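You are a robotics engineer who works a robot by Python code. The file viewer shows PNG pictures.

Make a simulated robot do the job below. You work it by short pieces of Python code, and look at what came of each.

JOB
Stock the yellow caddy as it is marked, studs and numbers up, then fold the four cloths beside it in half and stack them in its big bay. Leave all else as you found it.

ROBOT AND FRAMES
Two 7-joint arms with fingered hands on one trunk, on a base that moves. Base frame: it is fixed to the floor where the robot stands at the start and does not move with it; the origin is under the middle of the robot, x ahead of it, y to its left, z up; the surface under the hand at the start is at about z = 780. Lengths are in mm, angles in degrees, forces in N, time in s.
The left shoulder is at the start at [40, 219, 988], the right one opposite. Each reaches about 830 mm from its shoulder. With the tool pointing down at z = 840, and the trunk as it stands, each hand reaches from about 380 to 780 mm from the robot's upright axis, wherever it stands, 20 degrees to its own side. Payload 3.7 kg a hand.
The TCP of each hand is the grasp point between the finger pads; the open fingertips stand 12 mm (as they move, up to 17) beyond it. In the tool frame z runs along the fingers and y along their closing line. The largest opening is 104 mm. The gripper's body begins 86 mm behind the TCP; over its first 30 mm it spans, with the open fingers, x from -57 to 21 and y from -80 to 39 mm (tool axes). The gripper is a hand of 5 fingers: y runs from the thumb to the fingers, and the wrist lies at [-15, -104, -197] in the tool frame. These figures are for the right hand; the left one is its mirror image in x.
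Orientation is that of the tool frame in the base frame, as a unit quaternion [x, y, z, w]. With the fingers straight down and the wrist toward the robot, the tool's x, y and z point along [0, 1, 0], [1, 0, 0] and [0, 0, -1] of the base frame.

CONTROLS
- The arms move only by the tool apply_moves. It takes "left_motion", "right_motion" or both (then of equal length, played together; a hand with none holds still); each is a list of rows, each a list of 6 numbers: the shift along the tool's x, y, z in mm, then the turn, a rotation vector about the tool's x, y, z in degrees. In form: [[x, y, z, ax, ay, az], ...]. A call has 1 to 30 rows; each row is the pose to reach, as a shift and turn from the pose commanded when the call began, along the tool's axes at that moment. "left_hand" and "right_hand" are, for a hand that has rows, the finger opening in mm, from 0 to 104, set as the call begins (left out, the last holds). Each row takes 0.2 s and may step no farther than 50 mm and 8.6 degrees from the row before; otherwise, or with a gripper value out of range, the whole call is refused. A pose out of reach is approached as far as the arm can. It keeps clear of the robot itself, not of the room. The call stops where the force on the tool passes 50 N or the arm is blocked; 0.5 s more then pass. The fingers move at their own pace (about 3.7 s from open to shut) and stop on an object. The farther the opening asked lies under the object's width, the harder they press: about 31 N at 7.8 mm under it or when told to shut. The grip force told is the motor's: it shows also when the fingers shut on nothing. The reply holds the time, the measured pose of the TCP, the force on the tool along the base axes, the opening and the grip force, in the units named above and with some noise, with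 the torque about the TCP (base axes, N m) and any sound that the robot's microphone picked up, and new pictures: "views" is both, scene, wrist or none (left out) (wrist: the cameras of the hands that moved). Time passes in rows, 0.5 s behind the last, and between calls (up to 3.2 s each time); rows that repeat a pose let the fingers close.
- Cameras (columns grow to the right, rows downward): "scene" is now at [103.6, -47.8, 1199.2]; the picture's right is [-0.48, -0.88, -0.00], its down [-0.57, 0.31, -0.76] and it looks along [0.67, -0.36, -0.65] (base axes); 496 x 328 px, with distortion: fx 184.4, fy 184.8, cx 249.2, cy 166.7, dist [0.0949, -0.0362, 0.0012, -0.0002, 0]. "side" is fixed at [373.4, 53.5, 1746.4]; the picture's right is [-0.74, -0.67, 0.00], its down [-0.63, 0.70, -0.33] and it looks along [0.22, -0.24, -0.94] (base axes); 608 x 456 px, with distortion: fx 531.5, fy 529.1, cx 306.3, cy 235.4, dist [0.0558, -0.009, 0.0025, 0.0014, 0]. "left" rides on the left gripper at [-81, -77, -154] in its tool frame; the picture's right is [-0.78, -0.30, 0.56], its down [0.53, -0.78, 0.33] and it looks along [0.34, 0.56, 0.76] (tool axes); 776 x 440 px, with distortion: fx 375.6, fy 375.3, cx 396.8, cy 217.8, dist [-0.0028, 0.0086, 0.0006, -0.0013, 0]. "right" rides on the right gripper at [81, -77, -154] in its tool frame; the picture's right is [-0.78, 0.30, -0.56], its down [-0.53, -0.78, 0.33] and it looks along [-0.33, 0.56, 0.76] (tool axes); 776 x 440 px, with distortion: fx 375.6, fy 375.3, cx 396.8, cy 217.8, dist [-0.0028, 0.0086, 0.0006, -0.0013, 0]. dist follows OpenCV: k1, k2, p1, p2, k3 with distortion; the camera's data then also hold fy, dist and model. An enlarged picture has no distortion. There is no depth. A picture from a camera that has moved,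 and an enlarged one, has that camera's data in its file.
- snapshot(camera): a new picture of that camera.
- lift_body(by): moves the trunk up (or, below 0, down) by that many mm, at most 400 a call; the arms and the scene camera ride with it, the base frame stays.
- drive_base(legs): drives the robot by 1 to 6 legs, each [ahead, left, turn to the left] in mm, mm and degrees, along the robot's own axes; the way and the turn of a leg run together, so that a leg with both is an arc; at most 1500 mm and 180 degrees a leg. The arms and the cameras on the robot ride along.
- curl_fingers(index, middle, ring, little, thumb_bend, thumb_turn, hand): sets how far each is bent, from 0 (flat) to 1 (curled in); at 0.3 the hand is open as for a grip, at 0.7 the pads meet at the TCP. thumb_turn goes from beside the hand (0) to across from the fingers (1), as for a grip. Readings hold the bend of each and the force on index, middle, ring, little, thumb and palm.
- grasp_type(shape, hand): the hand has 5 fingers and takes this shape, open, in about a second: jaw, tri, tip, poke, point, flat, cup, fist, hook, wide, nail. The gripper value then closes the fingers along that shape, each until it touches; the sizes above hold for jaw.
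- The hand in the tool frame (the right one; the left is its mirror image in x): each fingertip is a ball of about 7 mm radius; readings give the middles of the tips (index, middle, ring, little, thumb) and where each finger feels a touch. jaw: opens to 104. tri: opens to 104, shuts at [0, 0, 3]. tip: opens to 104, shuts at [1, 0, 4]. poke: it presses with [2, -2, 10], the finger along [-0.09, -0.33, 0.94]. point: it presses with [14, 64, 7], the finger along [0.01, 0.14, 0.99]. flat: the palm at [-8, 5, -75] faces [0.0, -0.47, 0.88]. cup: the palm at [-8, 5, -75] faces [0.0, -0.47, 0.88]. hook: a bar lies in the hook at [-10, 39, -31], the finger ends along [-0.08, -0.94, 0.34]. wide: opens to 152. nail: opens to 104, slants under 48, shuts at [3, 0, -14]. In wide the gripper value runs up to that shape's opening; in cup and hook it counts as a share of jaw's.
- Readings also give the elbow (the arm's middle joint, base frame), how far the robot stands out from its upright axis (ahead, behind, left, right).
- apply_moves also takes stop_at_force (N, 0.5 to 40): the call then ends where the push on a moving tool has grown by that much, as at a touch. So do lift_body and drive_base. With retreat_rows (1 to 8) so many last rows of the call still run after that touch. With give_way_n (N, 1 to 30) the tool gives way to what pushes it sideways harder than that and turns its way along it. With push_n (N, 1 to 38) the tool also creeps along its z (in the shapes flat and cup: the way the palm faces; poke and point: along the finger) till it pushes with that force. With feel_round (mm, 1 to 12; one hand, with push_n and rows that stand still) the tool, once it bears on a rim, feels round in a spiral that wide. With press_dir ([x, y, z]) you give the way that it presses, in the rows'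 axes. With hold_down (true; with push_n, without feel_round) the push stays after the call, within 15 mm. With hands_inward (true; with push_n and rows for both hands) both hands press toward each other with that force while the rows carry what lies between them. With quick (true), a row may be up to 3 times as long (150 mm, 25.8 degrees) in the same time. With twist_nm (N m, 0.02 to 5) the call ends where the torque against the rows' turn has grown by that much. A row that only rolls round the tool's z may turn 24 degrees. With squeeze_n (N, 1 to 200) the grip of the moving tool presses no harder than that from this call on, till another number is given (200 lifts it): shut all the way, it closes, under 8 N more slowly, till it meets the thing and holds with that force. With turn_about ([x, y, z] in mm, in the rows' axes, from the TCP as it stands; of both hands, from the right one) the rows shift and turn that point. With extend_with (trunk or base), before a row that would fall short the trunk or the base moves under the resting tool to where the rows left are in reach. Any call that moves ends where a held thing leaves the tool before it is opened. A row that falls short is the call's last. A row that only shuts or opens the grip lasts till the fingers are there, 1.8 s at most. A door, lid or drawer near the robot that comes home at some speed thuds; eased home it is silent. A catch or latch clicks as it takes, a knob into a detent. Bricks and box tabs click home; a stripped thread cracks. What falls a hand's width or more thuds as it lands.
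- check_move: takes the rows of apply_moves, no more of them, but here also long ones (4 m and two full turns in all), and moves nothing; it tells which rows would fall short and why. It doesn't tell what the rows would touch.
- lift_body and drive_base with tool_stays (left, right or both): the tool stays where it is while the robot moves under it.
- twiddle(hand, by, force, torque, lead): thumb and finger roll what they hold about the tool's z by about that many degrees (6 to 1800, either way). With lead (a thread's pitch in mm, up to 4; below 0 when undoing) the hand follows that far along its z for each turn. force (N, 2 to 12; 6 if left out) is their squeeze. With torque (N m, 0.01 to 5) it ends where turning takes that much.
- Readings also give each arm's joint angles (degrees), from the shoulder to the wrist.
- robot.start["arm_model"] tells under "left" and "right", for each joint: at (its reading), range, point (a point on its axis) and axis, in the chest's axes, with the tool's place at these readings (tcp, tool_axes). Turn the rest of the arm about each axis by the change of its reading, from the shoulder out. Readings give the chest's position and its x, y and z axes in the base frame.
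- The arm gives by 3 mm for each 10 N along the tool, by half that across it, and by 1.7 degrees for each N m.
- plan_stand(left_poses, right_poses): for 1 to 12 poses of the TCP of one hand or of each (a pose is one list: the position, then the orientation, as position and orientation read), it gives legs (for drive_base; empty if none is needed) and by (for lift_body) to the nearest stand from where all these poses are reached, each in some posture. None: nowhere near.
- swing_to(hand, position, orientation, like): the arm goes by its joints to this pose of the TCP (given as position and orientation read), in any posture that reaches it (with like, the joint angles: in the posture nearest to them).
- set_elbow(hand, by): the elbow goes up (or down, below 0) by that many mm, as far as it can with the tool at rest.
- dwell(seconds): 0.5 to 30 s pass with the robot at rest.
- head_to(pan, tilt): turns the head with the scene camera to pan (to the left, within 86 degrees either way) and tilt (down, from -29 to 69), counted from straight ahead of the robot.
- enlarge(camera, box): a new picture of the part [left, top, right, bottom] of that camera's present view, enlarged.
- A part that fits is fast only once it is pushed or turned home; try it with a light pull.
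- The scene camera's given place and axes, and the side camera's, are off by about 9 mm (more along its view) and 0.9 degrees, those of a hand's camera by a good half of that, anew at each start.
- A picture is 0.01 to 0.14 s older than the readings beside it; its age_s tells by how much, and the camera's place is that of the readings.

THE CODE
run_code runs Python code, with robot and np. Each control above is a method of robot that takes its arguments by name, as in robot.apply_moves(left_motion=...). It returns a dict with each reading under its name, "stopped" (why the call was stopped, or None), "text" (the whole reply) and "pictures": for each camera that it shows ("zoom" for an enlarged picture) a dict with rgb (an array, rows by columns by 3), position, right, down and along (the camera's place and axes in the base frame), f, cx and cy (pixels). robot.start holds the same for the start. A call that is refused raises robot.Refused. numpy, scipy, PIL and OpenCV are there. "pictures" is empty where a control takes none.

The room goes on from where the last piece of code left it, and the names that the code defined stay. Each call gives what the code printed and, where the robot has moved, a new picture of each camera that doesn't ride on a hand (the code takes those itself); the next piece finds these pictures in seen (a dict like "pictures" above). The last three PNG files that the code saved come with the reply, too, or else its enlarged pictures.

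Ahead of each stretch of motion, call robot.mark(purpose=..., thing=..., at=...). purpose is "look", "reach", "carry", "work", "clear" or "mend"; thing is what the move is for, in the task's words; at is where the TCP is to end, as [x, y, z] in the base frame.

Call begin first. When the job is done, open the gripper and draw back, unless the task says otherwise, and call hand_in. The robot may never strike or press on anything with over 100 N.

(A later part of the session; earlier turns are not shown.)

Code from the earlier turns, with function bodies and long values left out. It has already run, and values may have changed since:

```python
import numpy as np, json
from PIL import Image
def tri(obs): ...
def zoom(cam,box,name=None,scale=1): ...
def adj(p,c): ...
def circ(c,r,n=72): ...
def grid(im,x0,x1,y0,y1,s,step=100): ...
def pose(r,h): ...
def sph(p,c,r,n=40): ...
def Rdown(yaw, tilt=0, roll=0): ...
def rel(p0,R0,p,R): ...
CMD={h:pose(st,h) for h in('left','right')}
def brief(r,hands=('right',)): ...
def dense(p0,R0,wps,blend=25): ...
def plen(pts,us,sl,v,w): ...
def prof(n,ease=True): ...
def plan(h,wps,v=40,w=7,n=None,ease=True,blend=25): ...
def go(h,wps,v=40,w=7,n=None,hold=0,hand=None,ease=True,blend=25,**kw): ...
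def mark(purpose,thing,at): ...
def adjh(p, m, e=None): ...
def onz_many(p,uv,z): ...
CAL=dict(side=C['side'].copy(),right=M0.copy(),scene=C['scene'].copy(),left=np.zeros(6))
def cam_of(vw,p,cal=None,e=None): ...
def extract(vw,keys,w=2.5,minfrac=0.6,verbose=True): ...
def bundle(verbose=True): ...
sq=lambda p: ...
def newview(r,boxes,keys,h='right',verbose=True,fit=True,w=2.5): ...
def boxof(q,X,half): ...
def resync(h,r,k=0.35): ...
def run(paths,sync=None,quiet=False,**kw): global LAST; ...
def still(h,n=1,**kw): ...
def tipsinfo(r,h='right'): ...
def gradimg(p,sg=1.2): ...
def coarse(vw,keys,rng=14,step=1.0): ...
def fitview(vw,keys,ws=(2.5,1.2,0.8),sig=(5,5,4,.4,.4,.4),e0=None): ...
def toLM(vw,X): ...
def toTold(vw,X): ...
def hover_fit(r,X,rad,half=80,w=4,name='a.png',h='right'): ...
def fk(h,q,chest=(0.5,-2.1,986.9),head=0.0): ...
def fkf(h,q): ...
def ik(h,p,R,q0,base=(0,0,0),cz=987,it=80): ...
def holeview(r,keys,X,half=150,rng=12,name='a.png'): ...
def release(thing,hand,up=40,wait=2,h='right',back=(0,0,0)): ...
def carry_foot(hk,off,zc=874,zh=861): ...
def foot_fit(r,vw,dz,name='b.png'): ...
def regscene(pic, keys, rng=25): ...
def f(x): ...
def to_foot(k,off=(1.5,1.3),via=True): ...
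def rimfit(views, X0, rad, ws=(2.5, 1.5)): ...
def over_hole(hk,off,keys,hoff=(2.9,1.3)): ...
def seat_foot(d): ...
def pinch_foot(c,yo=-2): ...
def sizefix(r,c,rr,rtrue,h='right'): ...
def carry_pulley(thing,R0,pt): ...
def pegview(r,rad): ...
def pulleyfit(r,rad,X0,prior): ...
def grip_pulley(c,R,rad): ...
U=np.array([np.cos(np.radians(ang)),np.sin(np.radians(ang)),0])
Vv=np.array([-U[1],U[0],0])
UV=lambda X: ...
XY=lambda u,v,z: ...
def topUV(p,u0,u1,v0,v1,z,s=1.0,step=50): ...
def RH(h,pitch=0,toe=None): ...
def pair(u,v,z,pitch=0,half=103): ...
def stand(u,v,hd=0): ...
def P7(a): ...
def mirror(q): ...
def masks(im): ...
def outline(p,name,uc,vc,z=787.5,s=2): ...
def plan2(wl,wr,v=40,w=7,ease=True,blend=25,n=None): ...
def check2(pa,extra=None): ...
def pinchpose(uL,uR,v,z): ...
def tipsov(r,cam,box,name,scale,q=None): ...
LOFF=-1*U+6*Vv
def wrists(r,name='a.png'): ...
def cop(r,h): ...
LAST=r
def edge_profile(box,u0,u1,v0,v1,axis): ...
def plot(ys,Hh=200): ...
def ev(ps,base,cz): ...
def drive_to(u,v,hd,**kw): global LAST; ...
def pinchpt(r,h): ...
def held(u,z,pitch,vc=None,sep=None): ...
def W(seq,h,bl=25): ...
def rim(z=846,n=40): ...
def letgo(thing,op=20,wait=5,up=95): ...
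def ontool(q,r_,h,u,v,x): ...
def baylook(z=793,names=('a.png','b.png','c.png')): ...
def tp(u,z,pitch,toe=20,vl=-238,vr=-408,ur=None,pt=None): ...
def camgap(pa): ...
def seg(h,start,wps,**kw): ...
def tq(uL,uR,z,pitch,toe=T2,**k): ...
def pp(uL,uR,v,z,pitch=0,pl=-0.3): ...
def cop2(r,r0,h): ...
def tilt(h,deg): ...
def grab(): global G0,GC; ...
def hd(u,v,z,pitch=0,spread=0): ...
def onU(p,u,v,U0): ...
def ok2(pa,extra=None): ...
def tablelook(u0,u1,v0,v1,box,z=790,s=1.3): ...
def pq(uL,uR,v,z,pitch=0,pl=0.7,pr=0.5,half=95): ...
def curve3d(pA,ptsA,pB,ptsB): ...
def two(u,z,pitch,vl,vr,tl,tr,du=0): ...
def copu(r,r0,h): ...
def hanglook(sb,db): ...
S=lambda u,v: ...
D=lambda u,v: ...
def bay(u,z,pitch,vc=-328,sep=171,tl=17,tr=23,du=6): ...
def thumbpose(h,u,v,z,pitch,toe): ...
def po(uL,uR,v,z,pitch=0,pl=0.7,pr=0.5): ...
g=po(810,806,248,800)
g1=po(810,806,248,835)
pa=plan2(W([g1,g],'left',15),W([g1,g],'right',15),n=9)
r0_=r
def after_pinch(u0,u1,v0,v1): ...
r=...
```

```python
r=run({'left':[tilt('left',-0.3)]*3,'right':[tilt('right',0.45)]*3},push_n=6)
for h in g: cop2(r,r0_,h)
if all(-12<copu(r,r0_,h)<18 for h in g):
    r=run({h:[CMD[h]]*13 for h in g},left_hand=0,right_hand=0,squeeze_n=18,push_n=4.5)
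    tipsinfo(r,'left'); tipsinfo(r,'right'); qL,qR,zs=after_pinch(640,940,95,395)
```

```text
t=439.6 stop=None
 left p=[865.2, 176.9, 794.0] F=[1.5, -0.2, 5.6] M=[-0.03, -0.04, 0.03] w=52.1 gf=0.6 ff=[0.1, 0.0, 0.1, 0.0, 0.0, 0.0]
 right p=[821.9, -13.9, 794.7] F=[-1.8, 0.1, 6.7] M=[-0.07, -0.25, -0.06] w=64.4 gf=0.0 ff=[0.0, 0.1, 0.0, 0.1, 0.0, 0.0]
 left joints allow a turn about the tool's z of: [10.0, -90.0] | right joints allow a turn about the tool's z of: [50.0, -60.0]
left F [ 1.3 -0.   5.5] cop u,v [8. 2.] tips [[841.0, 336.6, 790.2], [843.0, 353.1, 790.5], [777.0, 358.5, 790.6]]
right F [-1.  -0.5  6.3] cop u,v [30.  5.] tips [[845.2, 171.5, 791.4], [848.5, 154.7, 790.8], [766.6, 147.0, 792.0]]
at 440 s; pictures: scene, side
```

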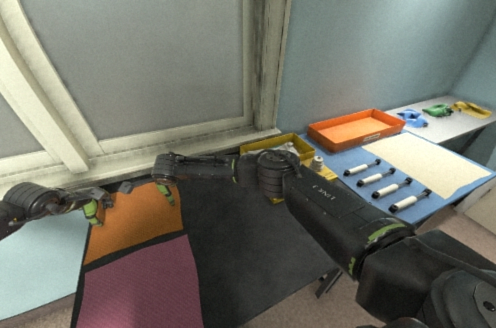

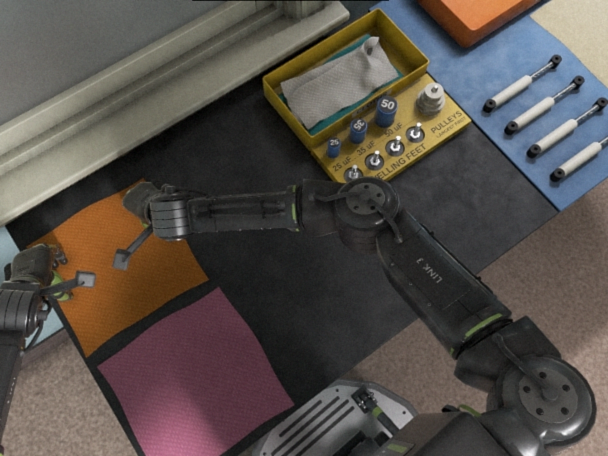

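```python
r=run({'left':[CMD['left']]*3,'right':[tilt('right',0.55)]*3},push_n=6)
for h in g: cop2(r,r0_,h)
if all(-22<copu(r,r0_,h)<18 for h in g):
    r=run({h:[CMD[h]]*13 for h in g},left_hand=0,right_hand=0,squeeze_n=18,push_n=4.5)
    tipsinfo(r,'left'); tipsinfo(r,'right'); qL,qR,zs=after_pinch(640,940,95,395)
```

```text
t=440.7 stop=None
 left p=[865.3, 176.9, 794.0] F=[1.7, -0.1, 5.8] M=[-0.03, -0.06, 0.0] w=51.8 gf=0.2 ff=[0.0, 0.0, 0.0, 0.0, 0.0, 0.0]
 right p=[821.8, -13.7, 794.8] F=[-1.7, 0.7, 6.1] M=[-0.06, -0.05, -0.08] w=64.4 gf=0.1 ff=[0.0, 0.1, 0.0, 0.0, 0.1, 0.0]
 left joints allow a turn about the tool's z of: [10.0, -90.0] | right joints allow a turn about the tool's z of: [50.0, -60.0]
left F [1.5 0.1 5.7] cop u,v [11.  3.] tips [[841.1, 336.6, 790.2], [843.1, 353.1, 790.5], [777.1, 358.5, 790.6]]
right F [-1.   0.1  5.7] cop u,v [-1. -1.] tips [[845.1, 171.7, 791.8], [848.4, 154.8, 791.2], [766.5, 147.2, 791.8]]
t=445.4 stop=None
 left p=[864.4, 176.9, 793.7] F=[0.6, -1.5, 3.9] M=[0.01, 0.01, -0.01] w=1.7 gf=18.0 ff=[0.1, 0.0, 0.0, 0.0, 0.0, 0.0]
 right p=[821.5, -14.4, 794.5] F=[1.0, -0.7, 3.9] M=[0.0, 0.04, -0.02] w=3.3 gf=18.2 ff=[0.0, 0.0, 0.1, 0.0, 0.1, 0.1]
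 left joints allow a turn about the tool's z of: [10.0, -90.0] | right joints allow a turn about the tool's z of: [50.0, -60.0]
  tips [[-9.2, 6.5, 3.8], [9.4, 3.9, 1.5], [-3.0, -1.3, 0.5]]
  tips [[7.7, 0.8, 4.3], [-9.1, 8.4, 0.3], [-3.9, -8.4, 1.2]]
at 446 s; pictures: scene, side, a.png, c.png
```

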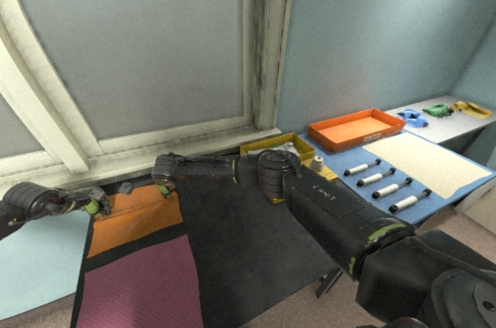

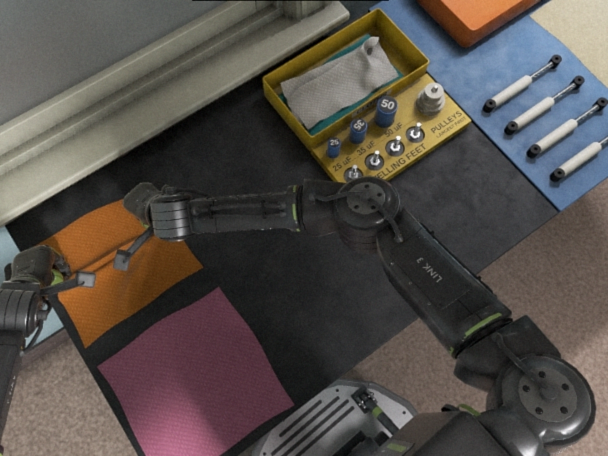

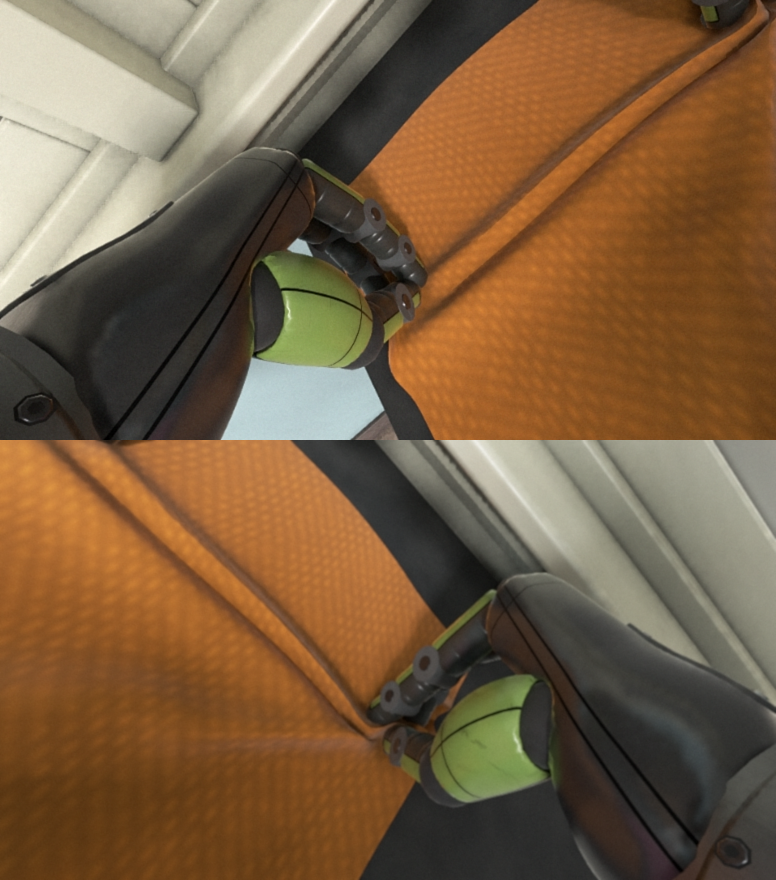

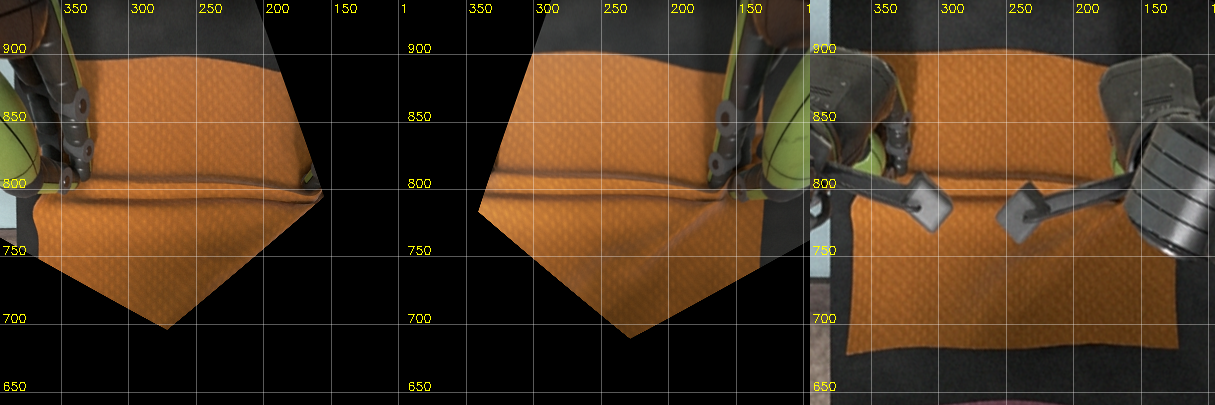

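```python
grab(); print(GC)
a=hd(GC[0],GC[1],GC[2]+30); b=hd(802,GC[1]-6,1004,7)
pa=plan2(W([a,b],'left'),W([a,b],'right'),n=15); ok2(pa)
mark('work','orange cloth',b['right'][0])
r=run(pa); tipsinfo(r,'left'); tipsinfo(r,'right')
qL,qR,z1,z2=hanglook([30,100,200,212],[0,130,200,300])
```

```text
[808.25 249.15 794.1 ]
t=446.9 stop=stopped in row 5 (left hand): the held thing left the tool; the commanded pose is now the measured one
 left p=[863.4, 178.1, 846.6] F=[0.5, 0.1, 0.0] M=[-0.01, 0.06, -0.01] w=0.0 gf=18.0 ff=[0.0, 0.0, 0.1, 0.1, 0.0, 0.0]
 right p=[820.0, -14.3, 848.1] F=[-0.9, 0.3, -0.1] M=[-0.02, -0.14, -0.03] w=2.3 gf=18.2 ff=[0.0, 0.0, 0.0, 0.0, 0.1, 0.1]
 left joints allow a turn about the tool's z of: [10.0, -100.0] | right joints allow a turn about the tool's z of: [60.0, -70.0] | stopped in row 5 (left hand): the held thing left the tool; the commanded pose is now the measured one
  tips [[-10.1, 5.8, 4.1], [10.3, -1.4, -0.7], [-1.9, 1.4, -1.6]]
  tips [[5.8, 1.1, 3.7], [-9.1, 8.4, 0.3], [-4.9, -7.0, 1.2]]
at 447 s; pictures: scene, side, a.png, b.png, c.png
```

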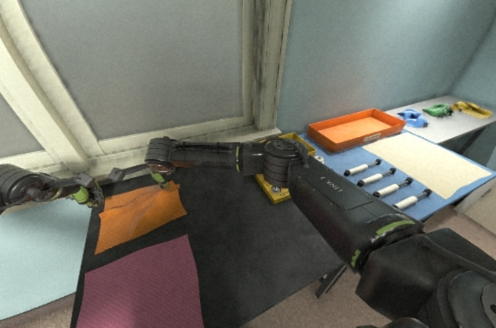

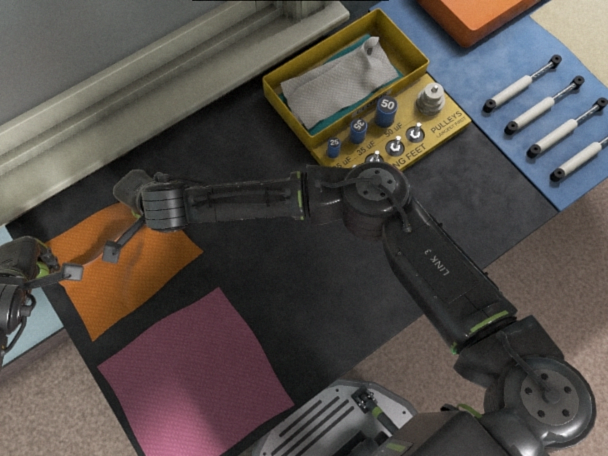

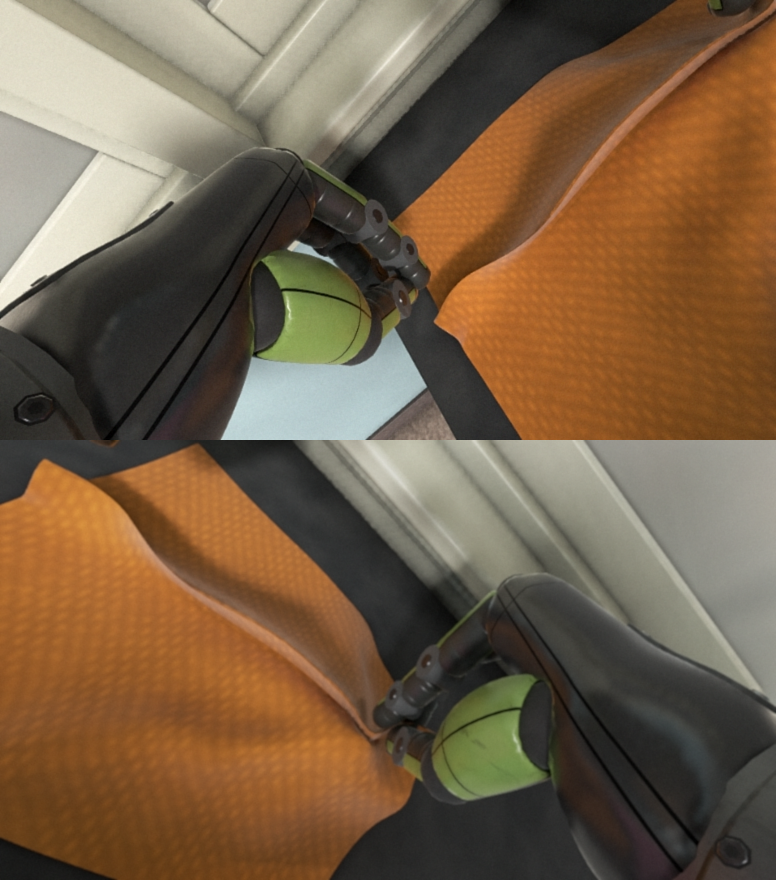

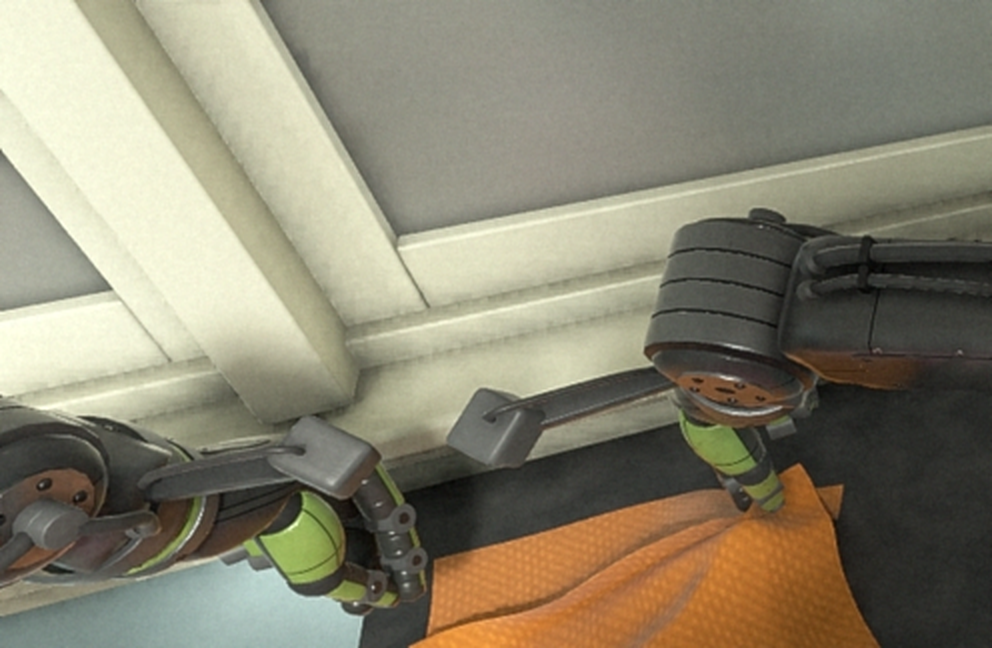

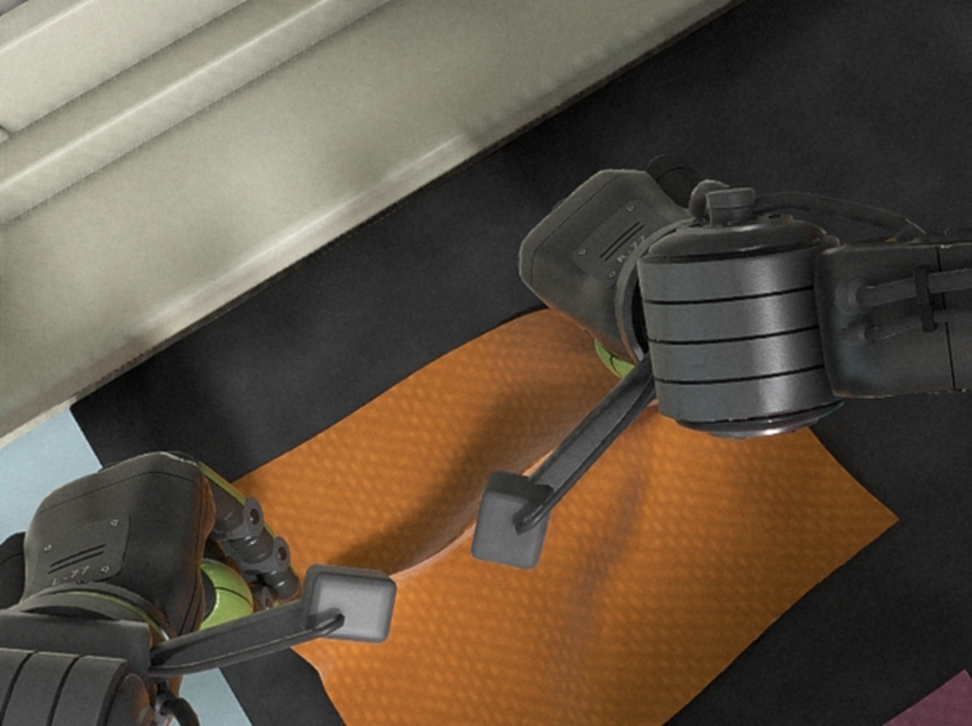

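```python
X,res=tri([(qL,437,322),(qR,42,21)]); print(UV(X).round(1),res)
cv=curve3d(qL,[(450,290),(470,275),(495,261),(520,248),(545,224),(580,175)],qR,[(42,21),(70,33),(100,55),(125,82),(145,110),(170,138),(230,178),(290,225)])
zs=sq(zoom('side',[10,160,310,456])); Image.fromarray(np.hstack([topUV(q,640,940,95,395,787.5,1.35) for q in(qL,qR,zs)])).save('c.png')
print({h:UV(CMD[h][0]).round(1) for h in CMD})
```

```text
[799.1 347.7 813.8] [1.8, 1.8]
(450, 290) [802.8 329.6 820.7] [0.0, 0.0]
(470, 275) [789.6 311.1 845.9] [0.0, 0.0]
(495, 261) [772.5 294.8 877. ] [0.0, 0.0]
(520, 248) [761.8 284.8 896. ] [0.0, 0.0]
(545, 224) [759.8 275.5 901.6] [0.0, 0.0]
(580, 175) [810.9 240.4 803.5] [0.1, 0.1]
{'left': array([808.3, 352. , 846.6]), 'right': array([805.4, 154.8, 848.1])}
at 447 s; pictures: c.png
```

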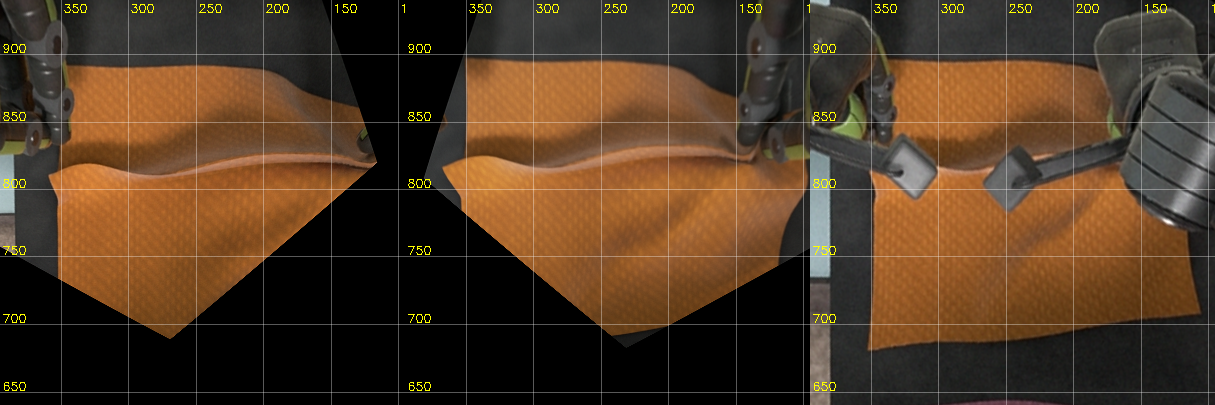

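```python
a=(XY(805,332,833)+LOFF,RH('left',0.3,21)); b=(XY(803,322,800)+LOFF,RH('left',0.3,21))
pal=plan('left',[a],n=6)+seg('left',a,[b],n=5)
camgap({'left':pal,'right':[CMD['right']]*11}); ok2({'left':pal})
mark('mend','orange cloth',b[0])
r=run({'left':pal},left_hand=38); r0_=r
qa=adj(zoom('left',[300,150,600,400]),np.r_[-7*Vv+2*U,0,0,0]); qb=adjh(zoom('right',[0,0,260,180]),CAL['right'])
Image.fromarray(np.vstack([qa['rgb'],qb['rgb']])).save('a.png')
```

```text
[(63, 158, 161), (63, 159, 160), (64, 160, 159), (65, 162, 158), (66, 163, 157), (66, 163, 157), (66, 163, 156), (66, 161, 155), (68, 159, 155), (70, 159, 155), (72, 159, 154)]
t=449.7 stop=None
 left p=[852.2, 155.8, 799.8] F=[0.3, -0.1, -0.1] M=[0.0, 0.03, 0.0] w=36.6 gf=0.0 ff=[0.1, 0.1, 0.0, 0.0, 0.1, 0.0]
 left joints allow a turn about the tool's z of: [0.0, -100.0]
at 450 s; pictures: scene, side, a.png
```

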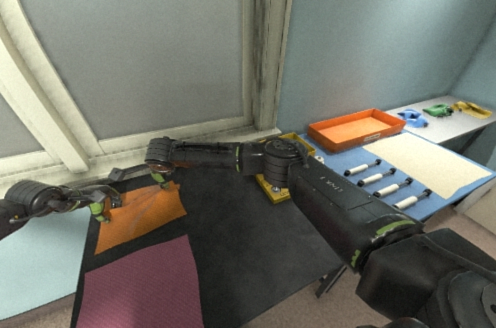

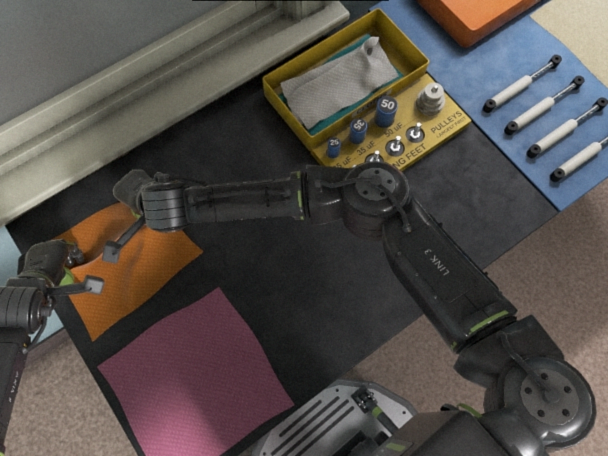

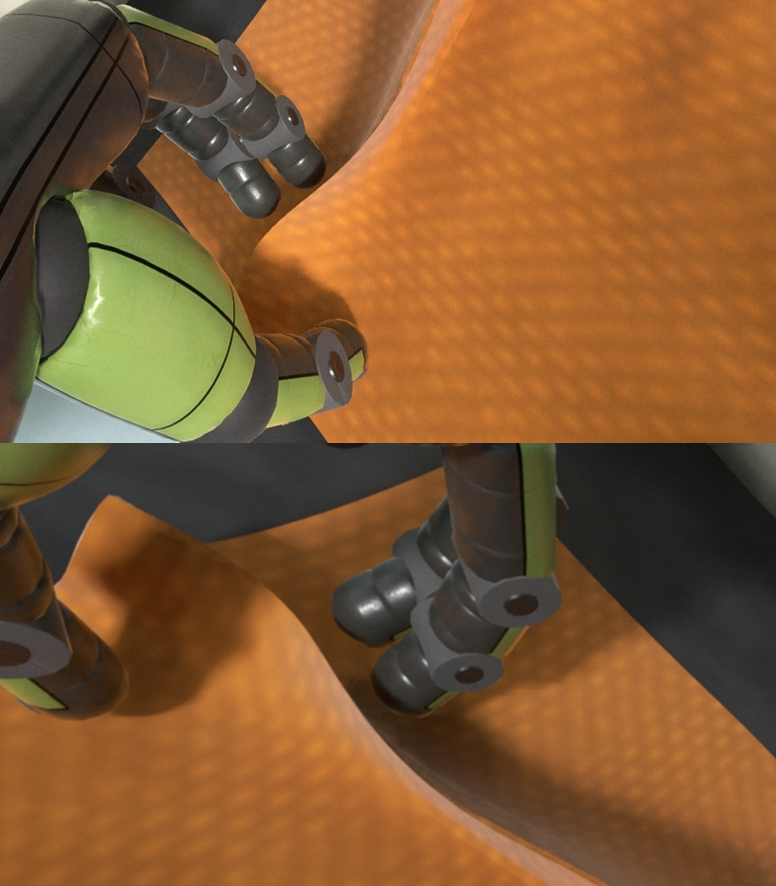

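```python
b=(XY(802,322,796)+LOFF,RH('left',0.5,21))
mark('work','orange cloth',b[0])
r=run({'left':[b]*3},push_n=2.5); cop2(r,r0_,'left')
r=run({'left':[CMD['left']]*9},left_hand=0,squeeze_n=22,push_n=2); tipsinfo(r,'left')
qa=adj(zoom('left',[300,150,600,400]),np.r_[-7*Vv+2*U,0,0,0]); qb=adjh(zoom('right',[0,0,260,180]),CAL['right'])
Image.fromarray(np.vstack([qa['rgb'],qb['rgb']])).save('a.png')
```

```text
t=450.8 stop=None
 left p=[851.7, 156.1, 794.1] F=[-0.3, -0.2, 1.9] M=[0.02, 0.03, 0.01] w=38.9 gf=0.0 ff=[0.0, 0.1, 0.0, 0.0, 0.1, 0.1]
 left joints allow a turn about the tool's z of: [0.0, -100.0]
left F [-0.6 -0.2  2. ] cop u,v [ 1. 11.] tips [[822.2, 310.1, 790.6], [828.9, 327.4, 790.7], [775.9, 337.1, 790.6]]
t=454.7 stop=None
 left p=[851.4, 155.7, 794.8] F=[0.2, -1.4, 1.7] M=[-0.01, 0.02, 0.03] w=0.0 gf=21.9 ff=[0.0, 0.0, 0.0, 0.1, 0.0, 0.1]
 left joints allow a turn about the tool's z of: [0.0, -100.0]
  tips [[-11.0, 0.9, 4.2], [8.4, 2.9, 5.4], [0.6, -8.3, 4.3]]
at 455 s; pictures: scene, side, a.png
```

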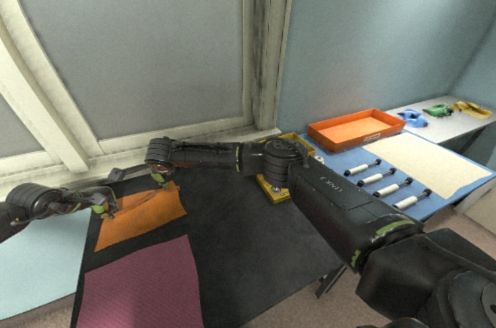

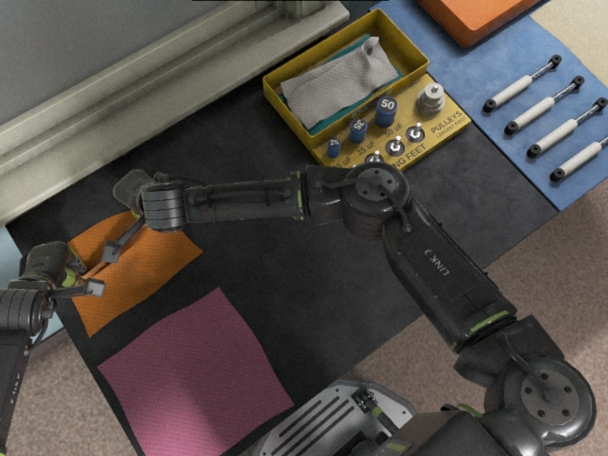

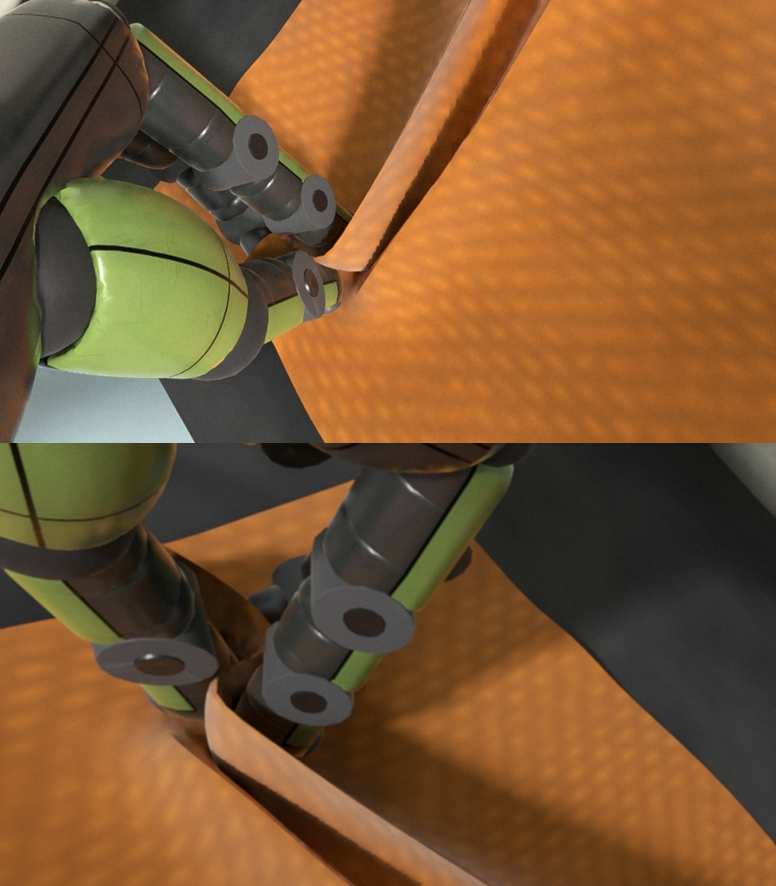

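```python
l0,r0=CMD['left'],CMD['right']
a=two(803,872,2,332,152,17,14); b=two(800,1004,7,328,147,16,16)
pal=plan('left',[(l0[0]+[0,0,30]+5*Vv,l0[1],15),(a['left'][0],a['left'][1],15),b['left']],n=16)
par=[r0]*4+plan('right',[(a['right'][0],a['right'][1],15),b['right']],n=12)
pa={'left':pal,'right':par}; camgap(pa); ok2(pa)
print([round(np.linalg.norm(x[0]-LOFF-y[0]+[1.2,1.5,0])) for x,y in zip(pal,par)])
mark('work','orange cloth',b['right'][0])
r=run(pa); tipsinfo(r,'left'); tipsinfo(r,'right')
qL,qR,z1,z2=hanglook([30,100,200,212],[0,130,200,300])
```

```text
[(73, 161, 156), (68, 161, 154), (64, 161, 152), (61, 160, 150), (60, 160, 151), (62, 161, 153), (63, 161, 155), (63, 161, 156), (63, 161, 156), (63, 161, 157), (64, 161, 157), (64, 161, 158), (64, 161, 158), (65, 161, 159), (65, 161, 159), (65, 161, 160)]
[176, 175, 175, 176, 177, 179, 180, 180, 180, 180, 180, 181, 181, 181, 181, 181]
t=458.4 stop=None
 left p=[850.2, 162.2, 1003.7] F=[-0.7, -3.2, -0.5] M=[-0.04, -0.02, 0.05] w=0.0 gf=21.9 ff=[0.0, 0.0, 0.0, 0.0, 0.1, 0.1]
 right p=[814.0, -18.5, 1004.6] F=[0.1, 3.4, 0.3] M=[0.0, -0.07, -0.08] w=2.3 gf=17.8 ff=[0.0, 0.0, 0.1, 0.1, 0.2, 0.1]
 left joints allow a turn about the tool's z of: [10.0, -110.0] | right joints allow a turn about the tool's z of: [80.0, -70.0]
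  tips [[-10.9, 2.6, 4.4], [8.4, 2.9, 5.4], [2.0, -6.9, 4.7]]
  tips [[5.8, 1.1, 3.7], [-9.1, 8.4, 0.3], [-4.9, -7.0, 1.2]]
at 459 s; pictures: scene, side, a.png, b.png, c.png
```

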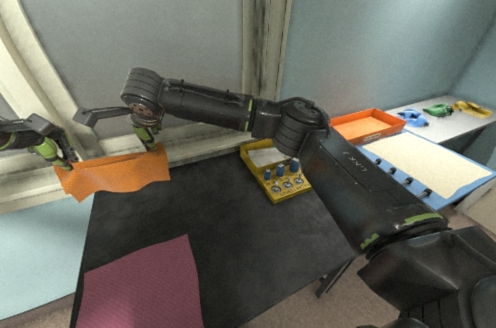

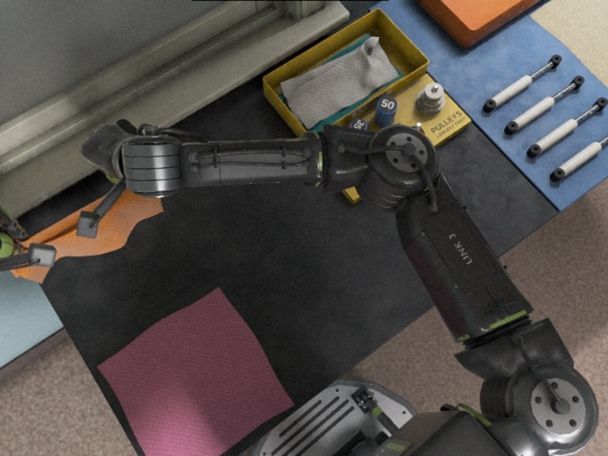

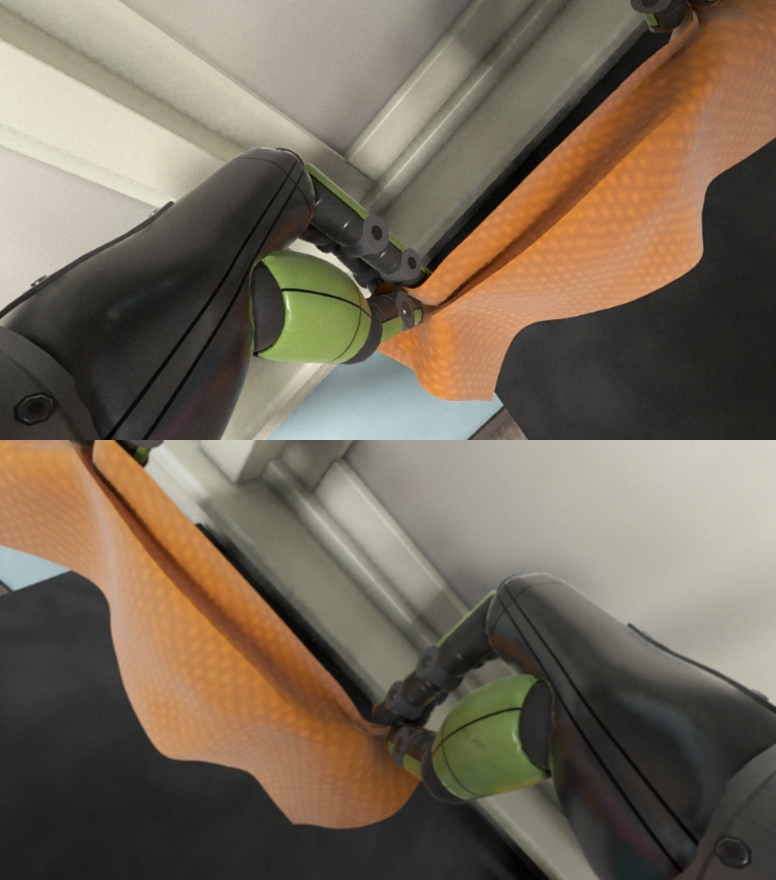

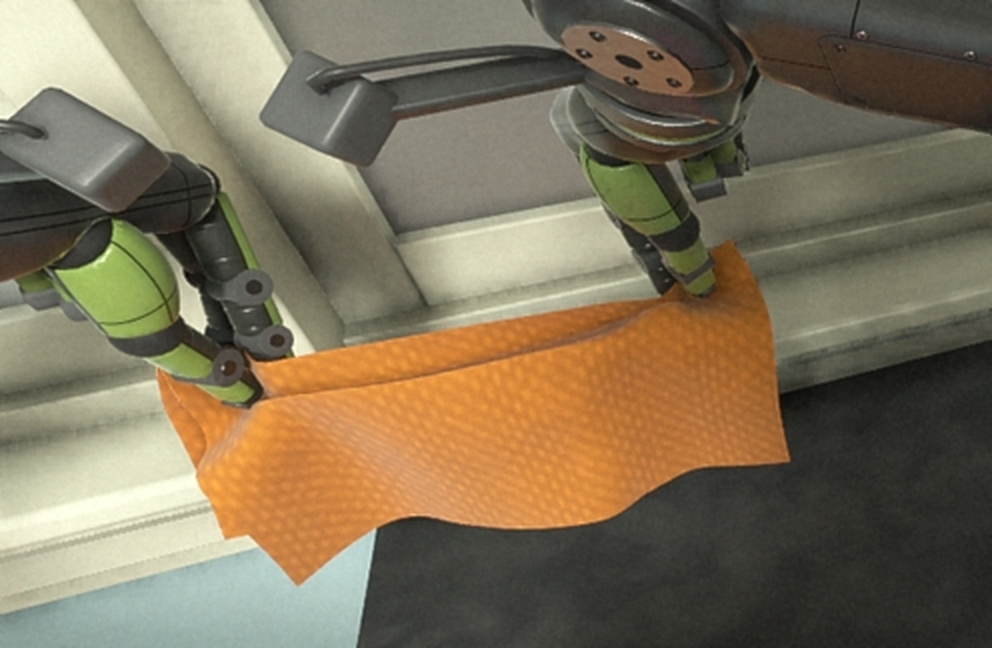

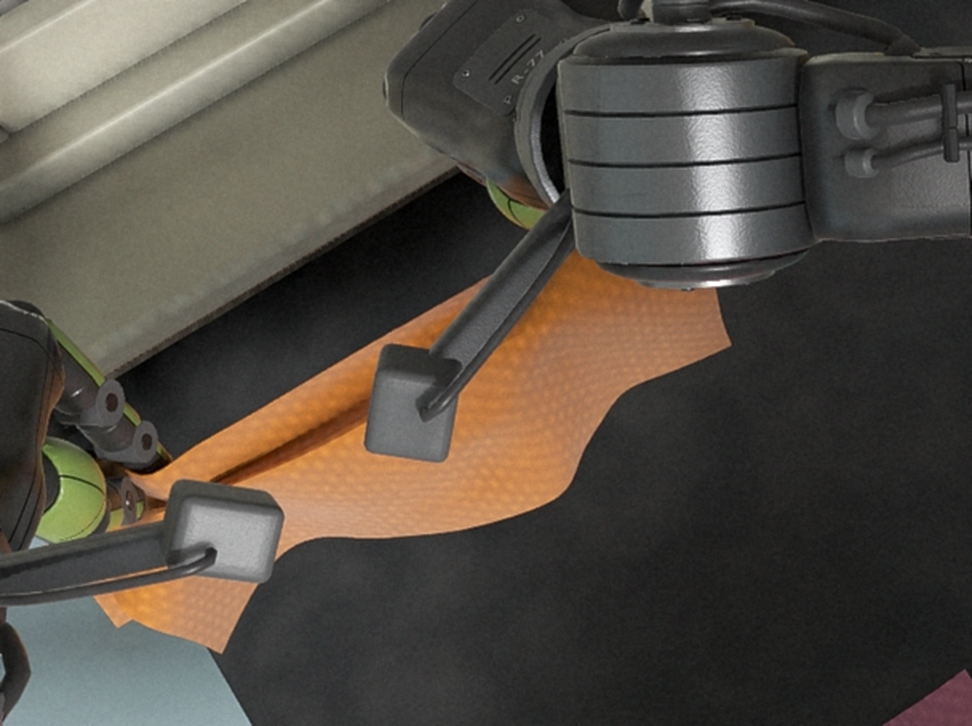

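```python
import inspect
qL,qR,z1,z2=hanglook([150,100,330,260],[130,60,380,280])
print(z1['rgb'].shape,z2['rgb'].shape)
```

```text
(324, 496, 3) (454, 608, 3)
at 459 s; pictures: a.png, b.png, c.png
```

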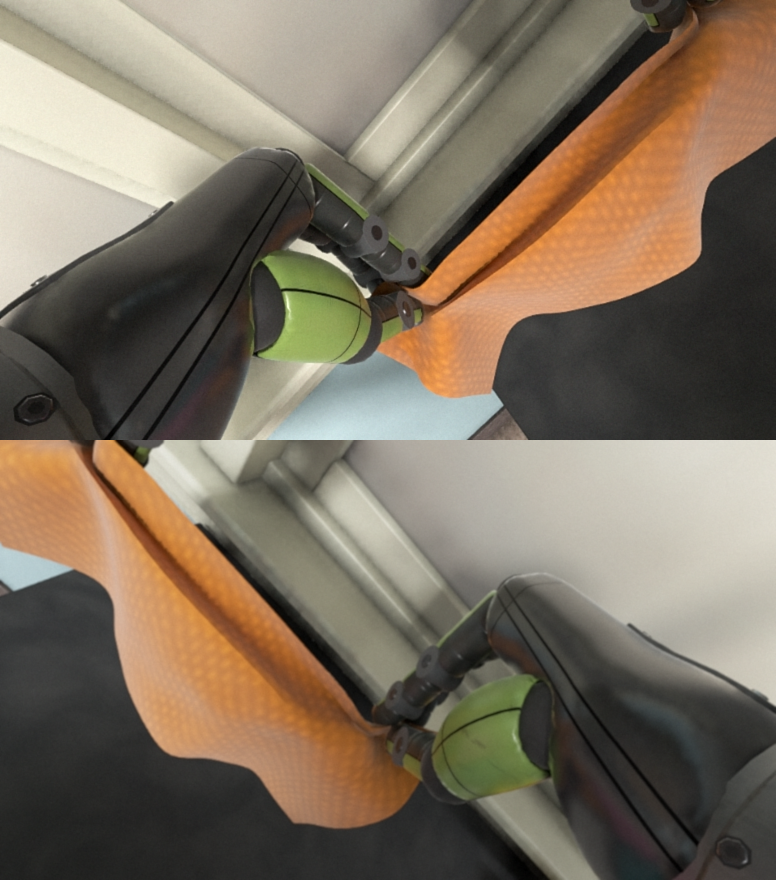

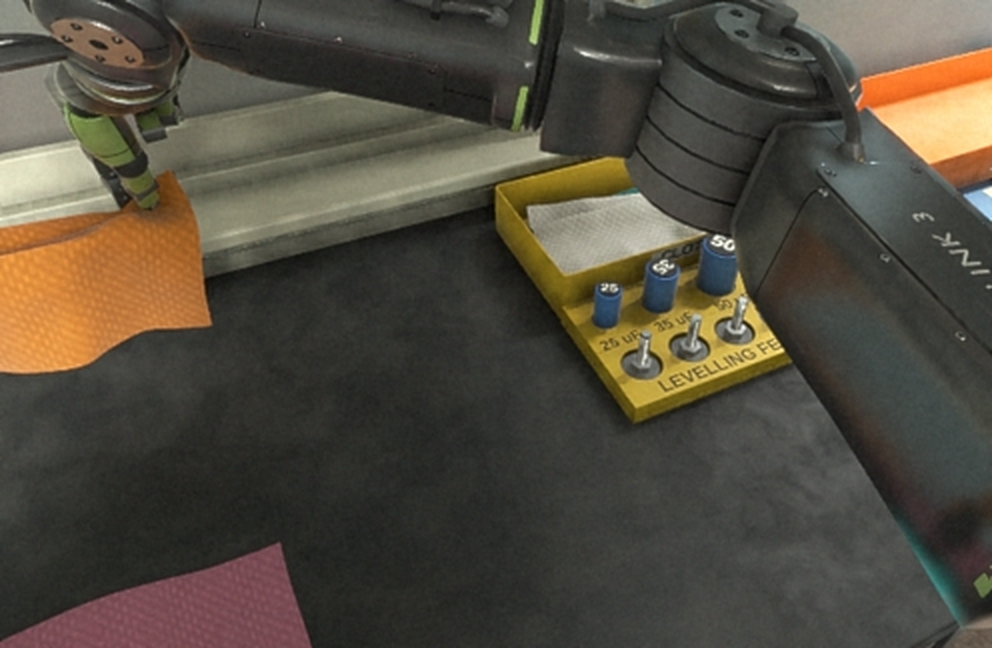

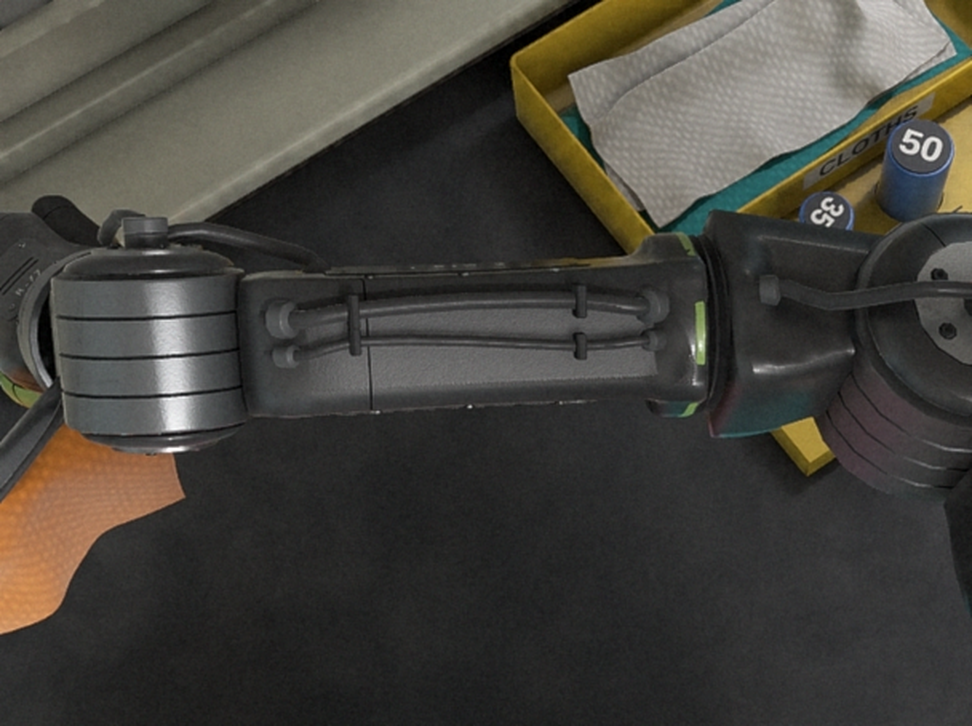

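```python
qL,qR,z1,z2=hanglook([70,100,210,220],[20,130,200,290])
print(z1['rgb'].shape,z2['rgb'].shape)
```

```text
(324, 496, 3) (454, 608, 3)
at 459 s; pictures: a.png, b.png, c.png
```

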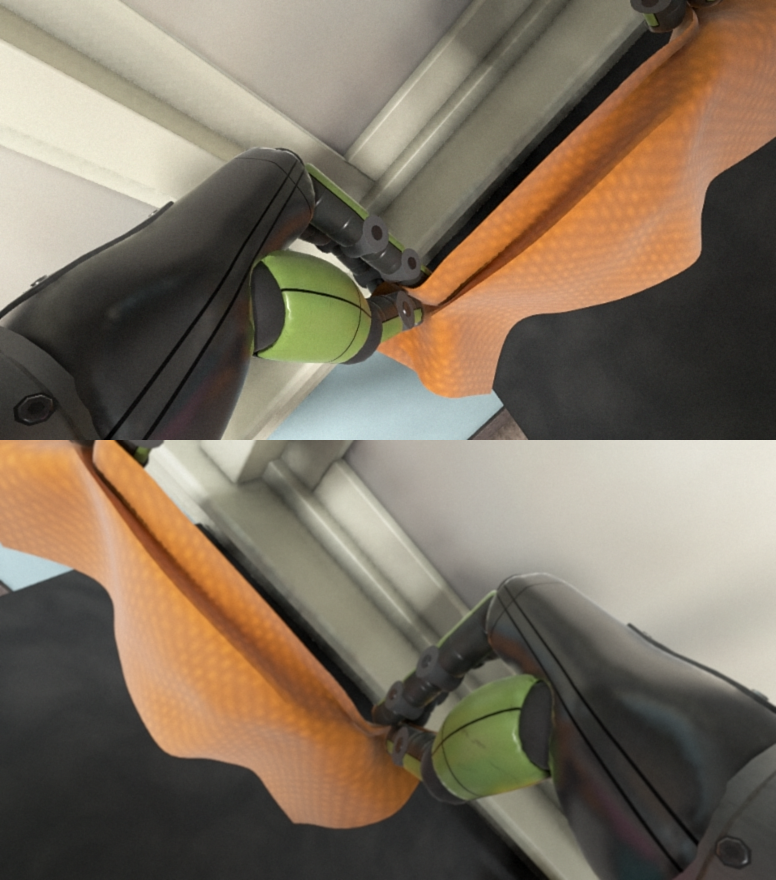

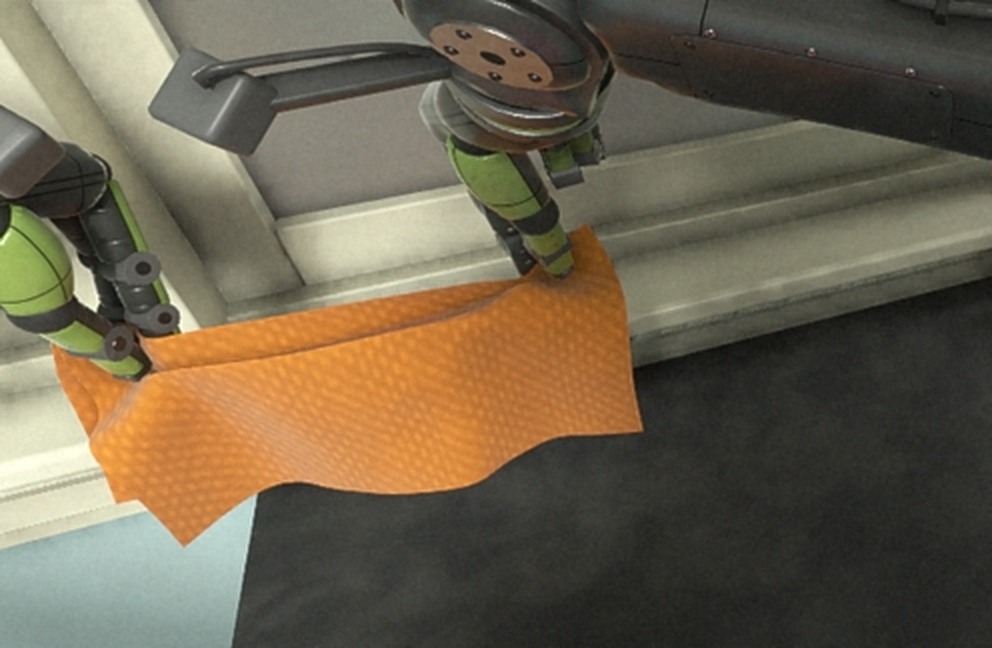

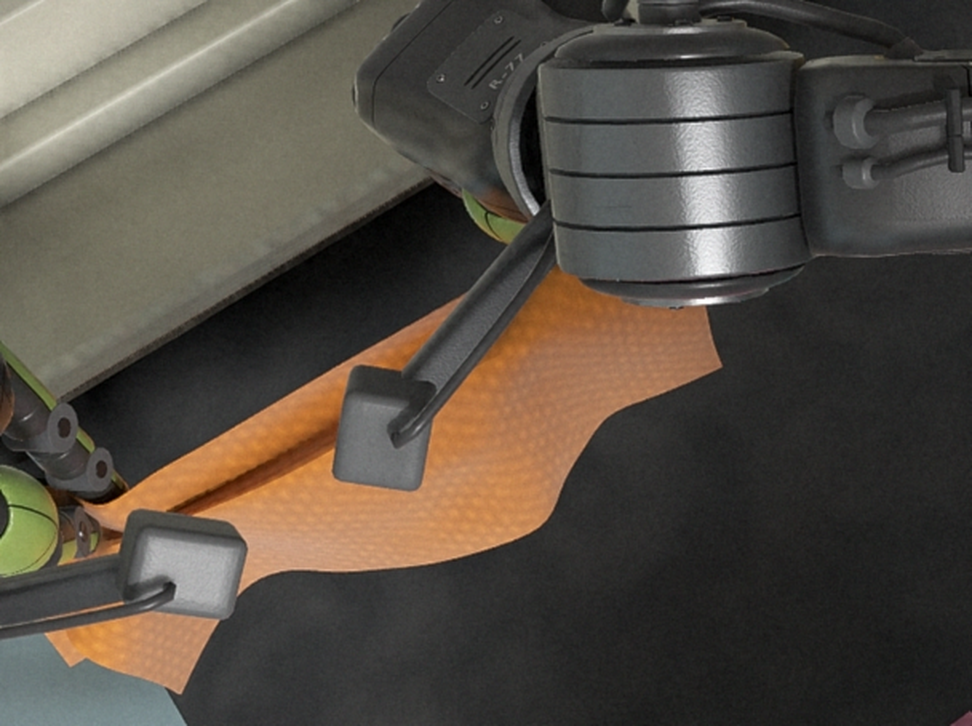

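```python
def T(obs):
    X,res=tri(obs); print(UV(X).round(1),res); return X
print('nearL'); T([(z1,185/2,546/2),(z2,181/1.6,693/1.6)]); T([(z2,181/1.6,693/1.6),(qL,492,396)]); T([(z1,185/2,546/2),(qL,492,396)])
print('farL'); T([(z1,117/2,502/2),(z2,72/1.6,666/1.6)])
print('nearR'); T([(z1,642/2,431/2),(z2,721/1.6,366/1.6)]); T([(z2,721/1.6,366/1.6),(qR,294,383)])
print('tips'); 
for h in('left','right'):
    p,R=pose(LAST,h); print(h,[UV(p+R.apply(t)).round(1) for t in LAST[h+'_fingertips']])
```

```text
nearL
[772.7 348.4 898.3] [1.6, 1.6]
[754.1 337.5 939. ] [1.3, 1.3]
[767.5 349.5 902.1] [1.9, 1.9]
farL
[792.6 369.  921.4] [1.7, 1.7]
nearR
[771.6 125.8 891.2] [2.0, 2.0]
[777.6 124.3 877.3] [1.1, 1.1]
tips
left [array([798.7, 322.5, 999.2]), array([804.3, 341.1, 999. ]), array([ 792.9,  358.8, 1068.3]), array([ 795. ,  370.4, 1074.5]), array([793.1, 337.5, 998.3])]
right [array([ 800.3,  155.3, 1000.9]), array([ 810.9,  142.9, 1005.6]), array([ 793.9,  124.3, 1070.6]), array([ 796.7,  112.2, 1076.2]), array([ 795.2,  142.8, 1002.8])]
at 459 s; pictures: none, as the robot has not moved
```

```python
mark('carry','orange cloth to the big bay',XY(800,-200,1004))
r=drive_to(164,-224,2.7)
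print(r['stopped'])
qL,qR,z1,z2=hanglook([70,100,210,220],[130,10,370,220])
```

```text
t=461.8 stop=None
 left p=[784.5, -183.4, 1003.0] F=[-0.1, -2.2, -0.2] M=[-0.06, 0.07, 0.0] w=0.0 gf=22.2 ff=[0.0, 0.0, 0.0, 0.1, 0.0, 0.0]
 right p=[747.4, -362.8, 1003.8] F=[0.2, 2.8, 0.0] M=[0.02, -0.07, -0.04] w=2.3 gf=18.2 ff=[0.0, 0.0, 0.1, 0.1, 0.1, 0.0]
base [ 166.98 -224.03] 2.6776008033690495 [120.0, -250.1, 1116.6] [690.0, 370.0, 470.0, 350.0]
None
at 463 s; pictures: scene, side, a.png, b.png, c.png
```

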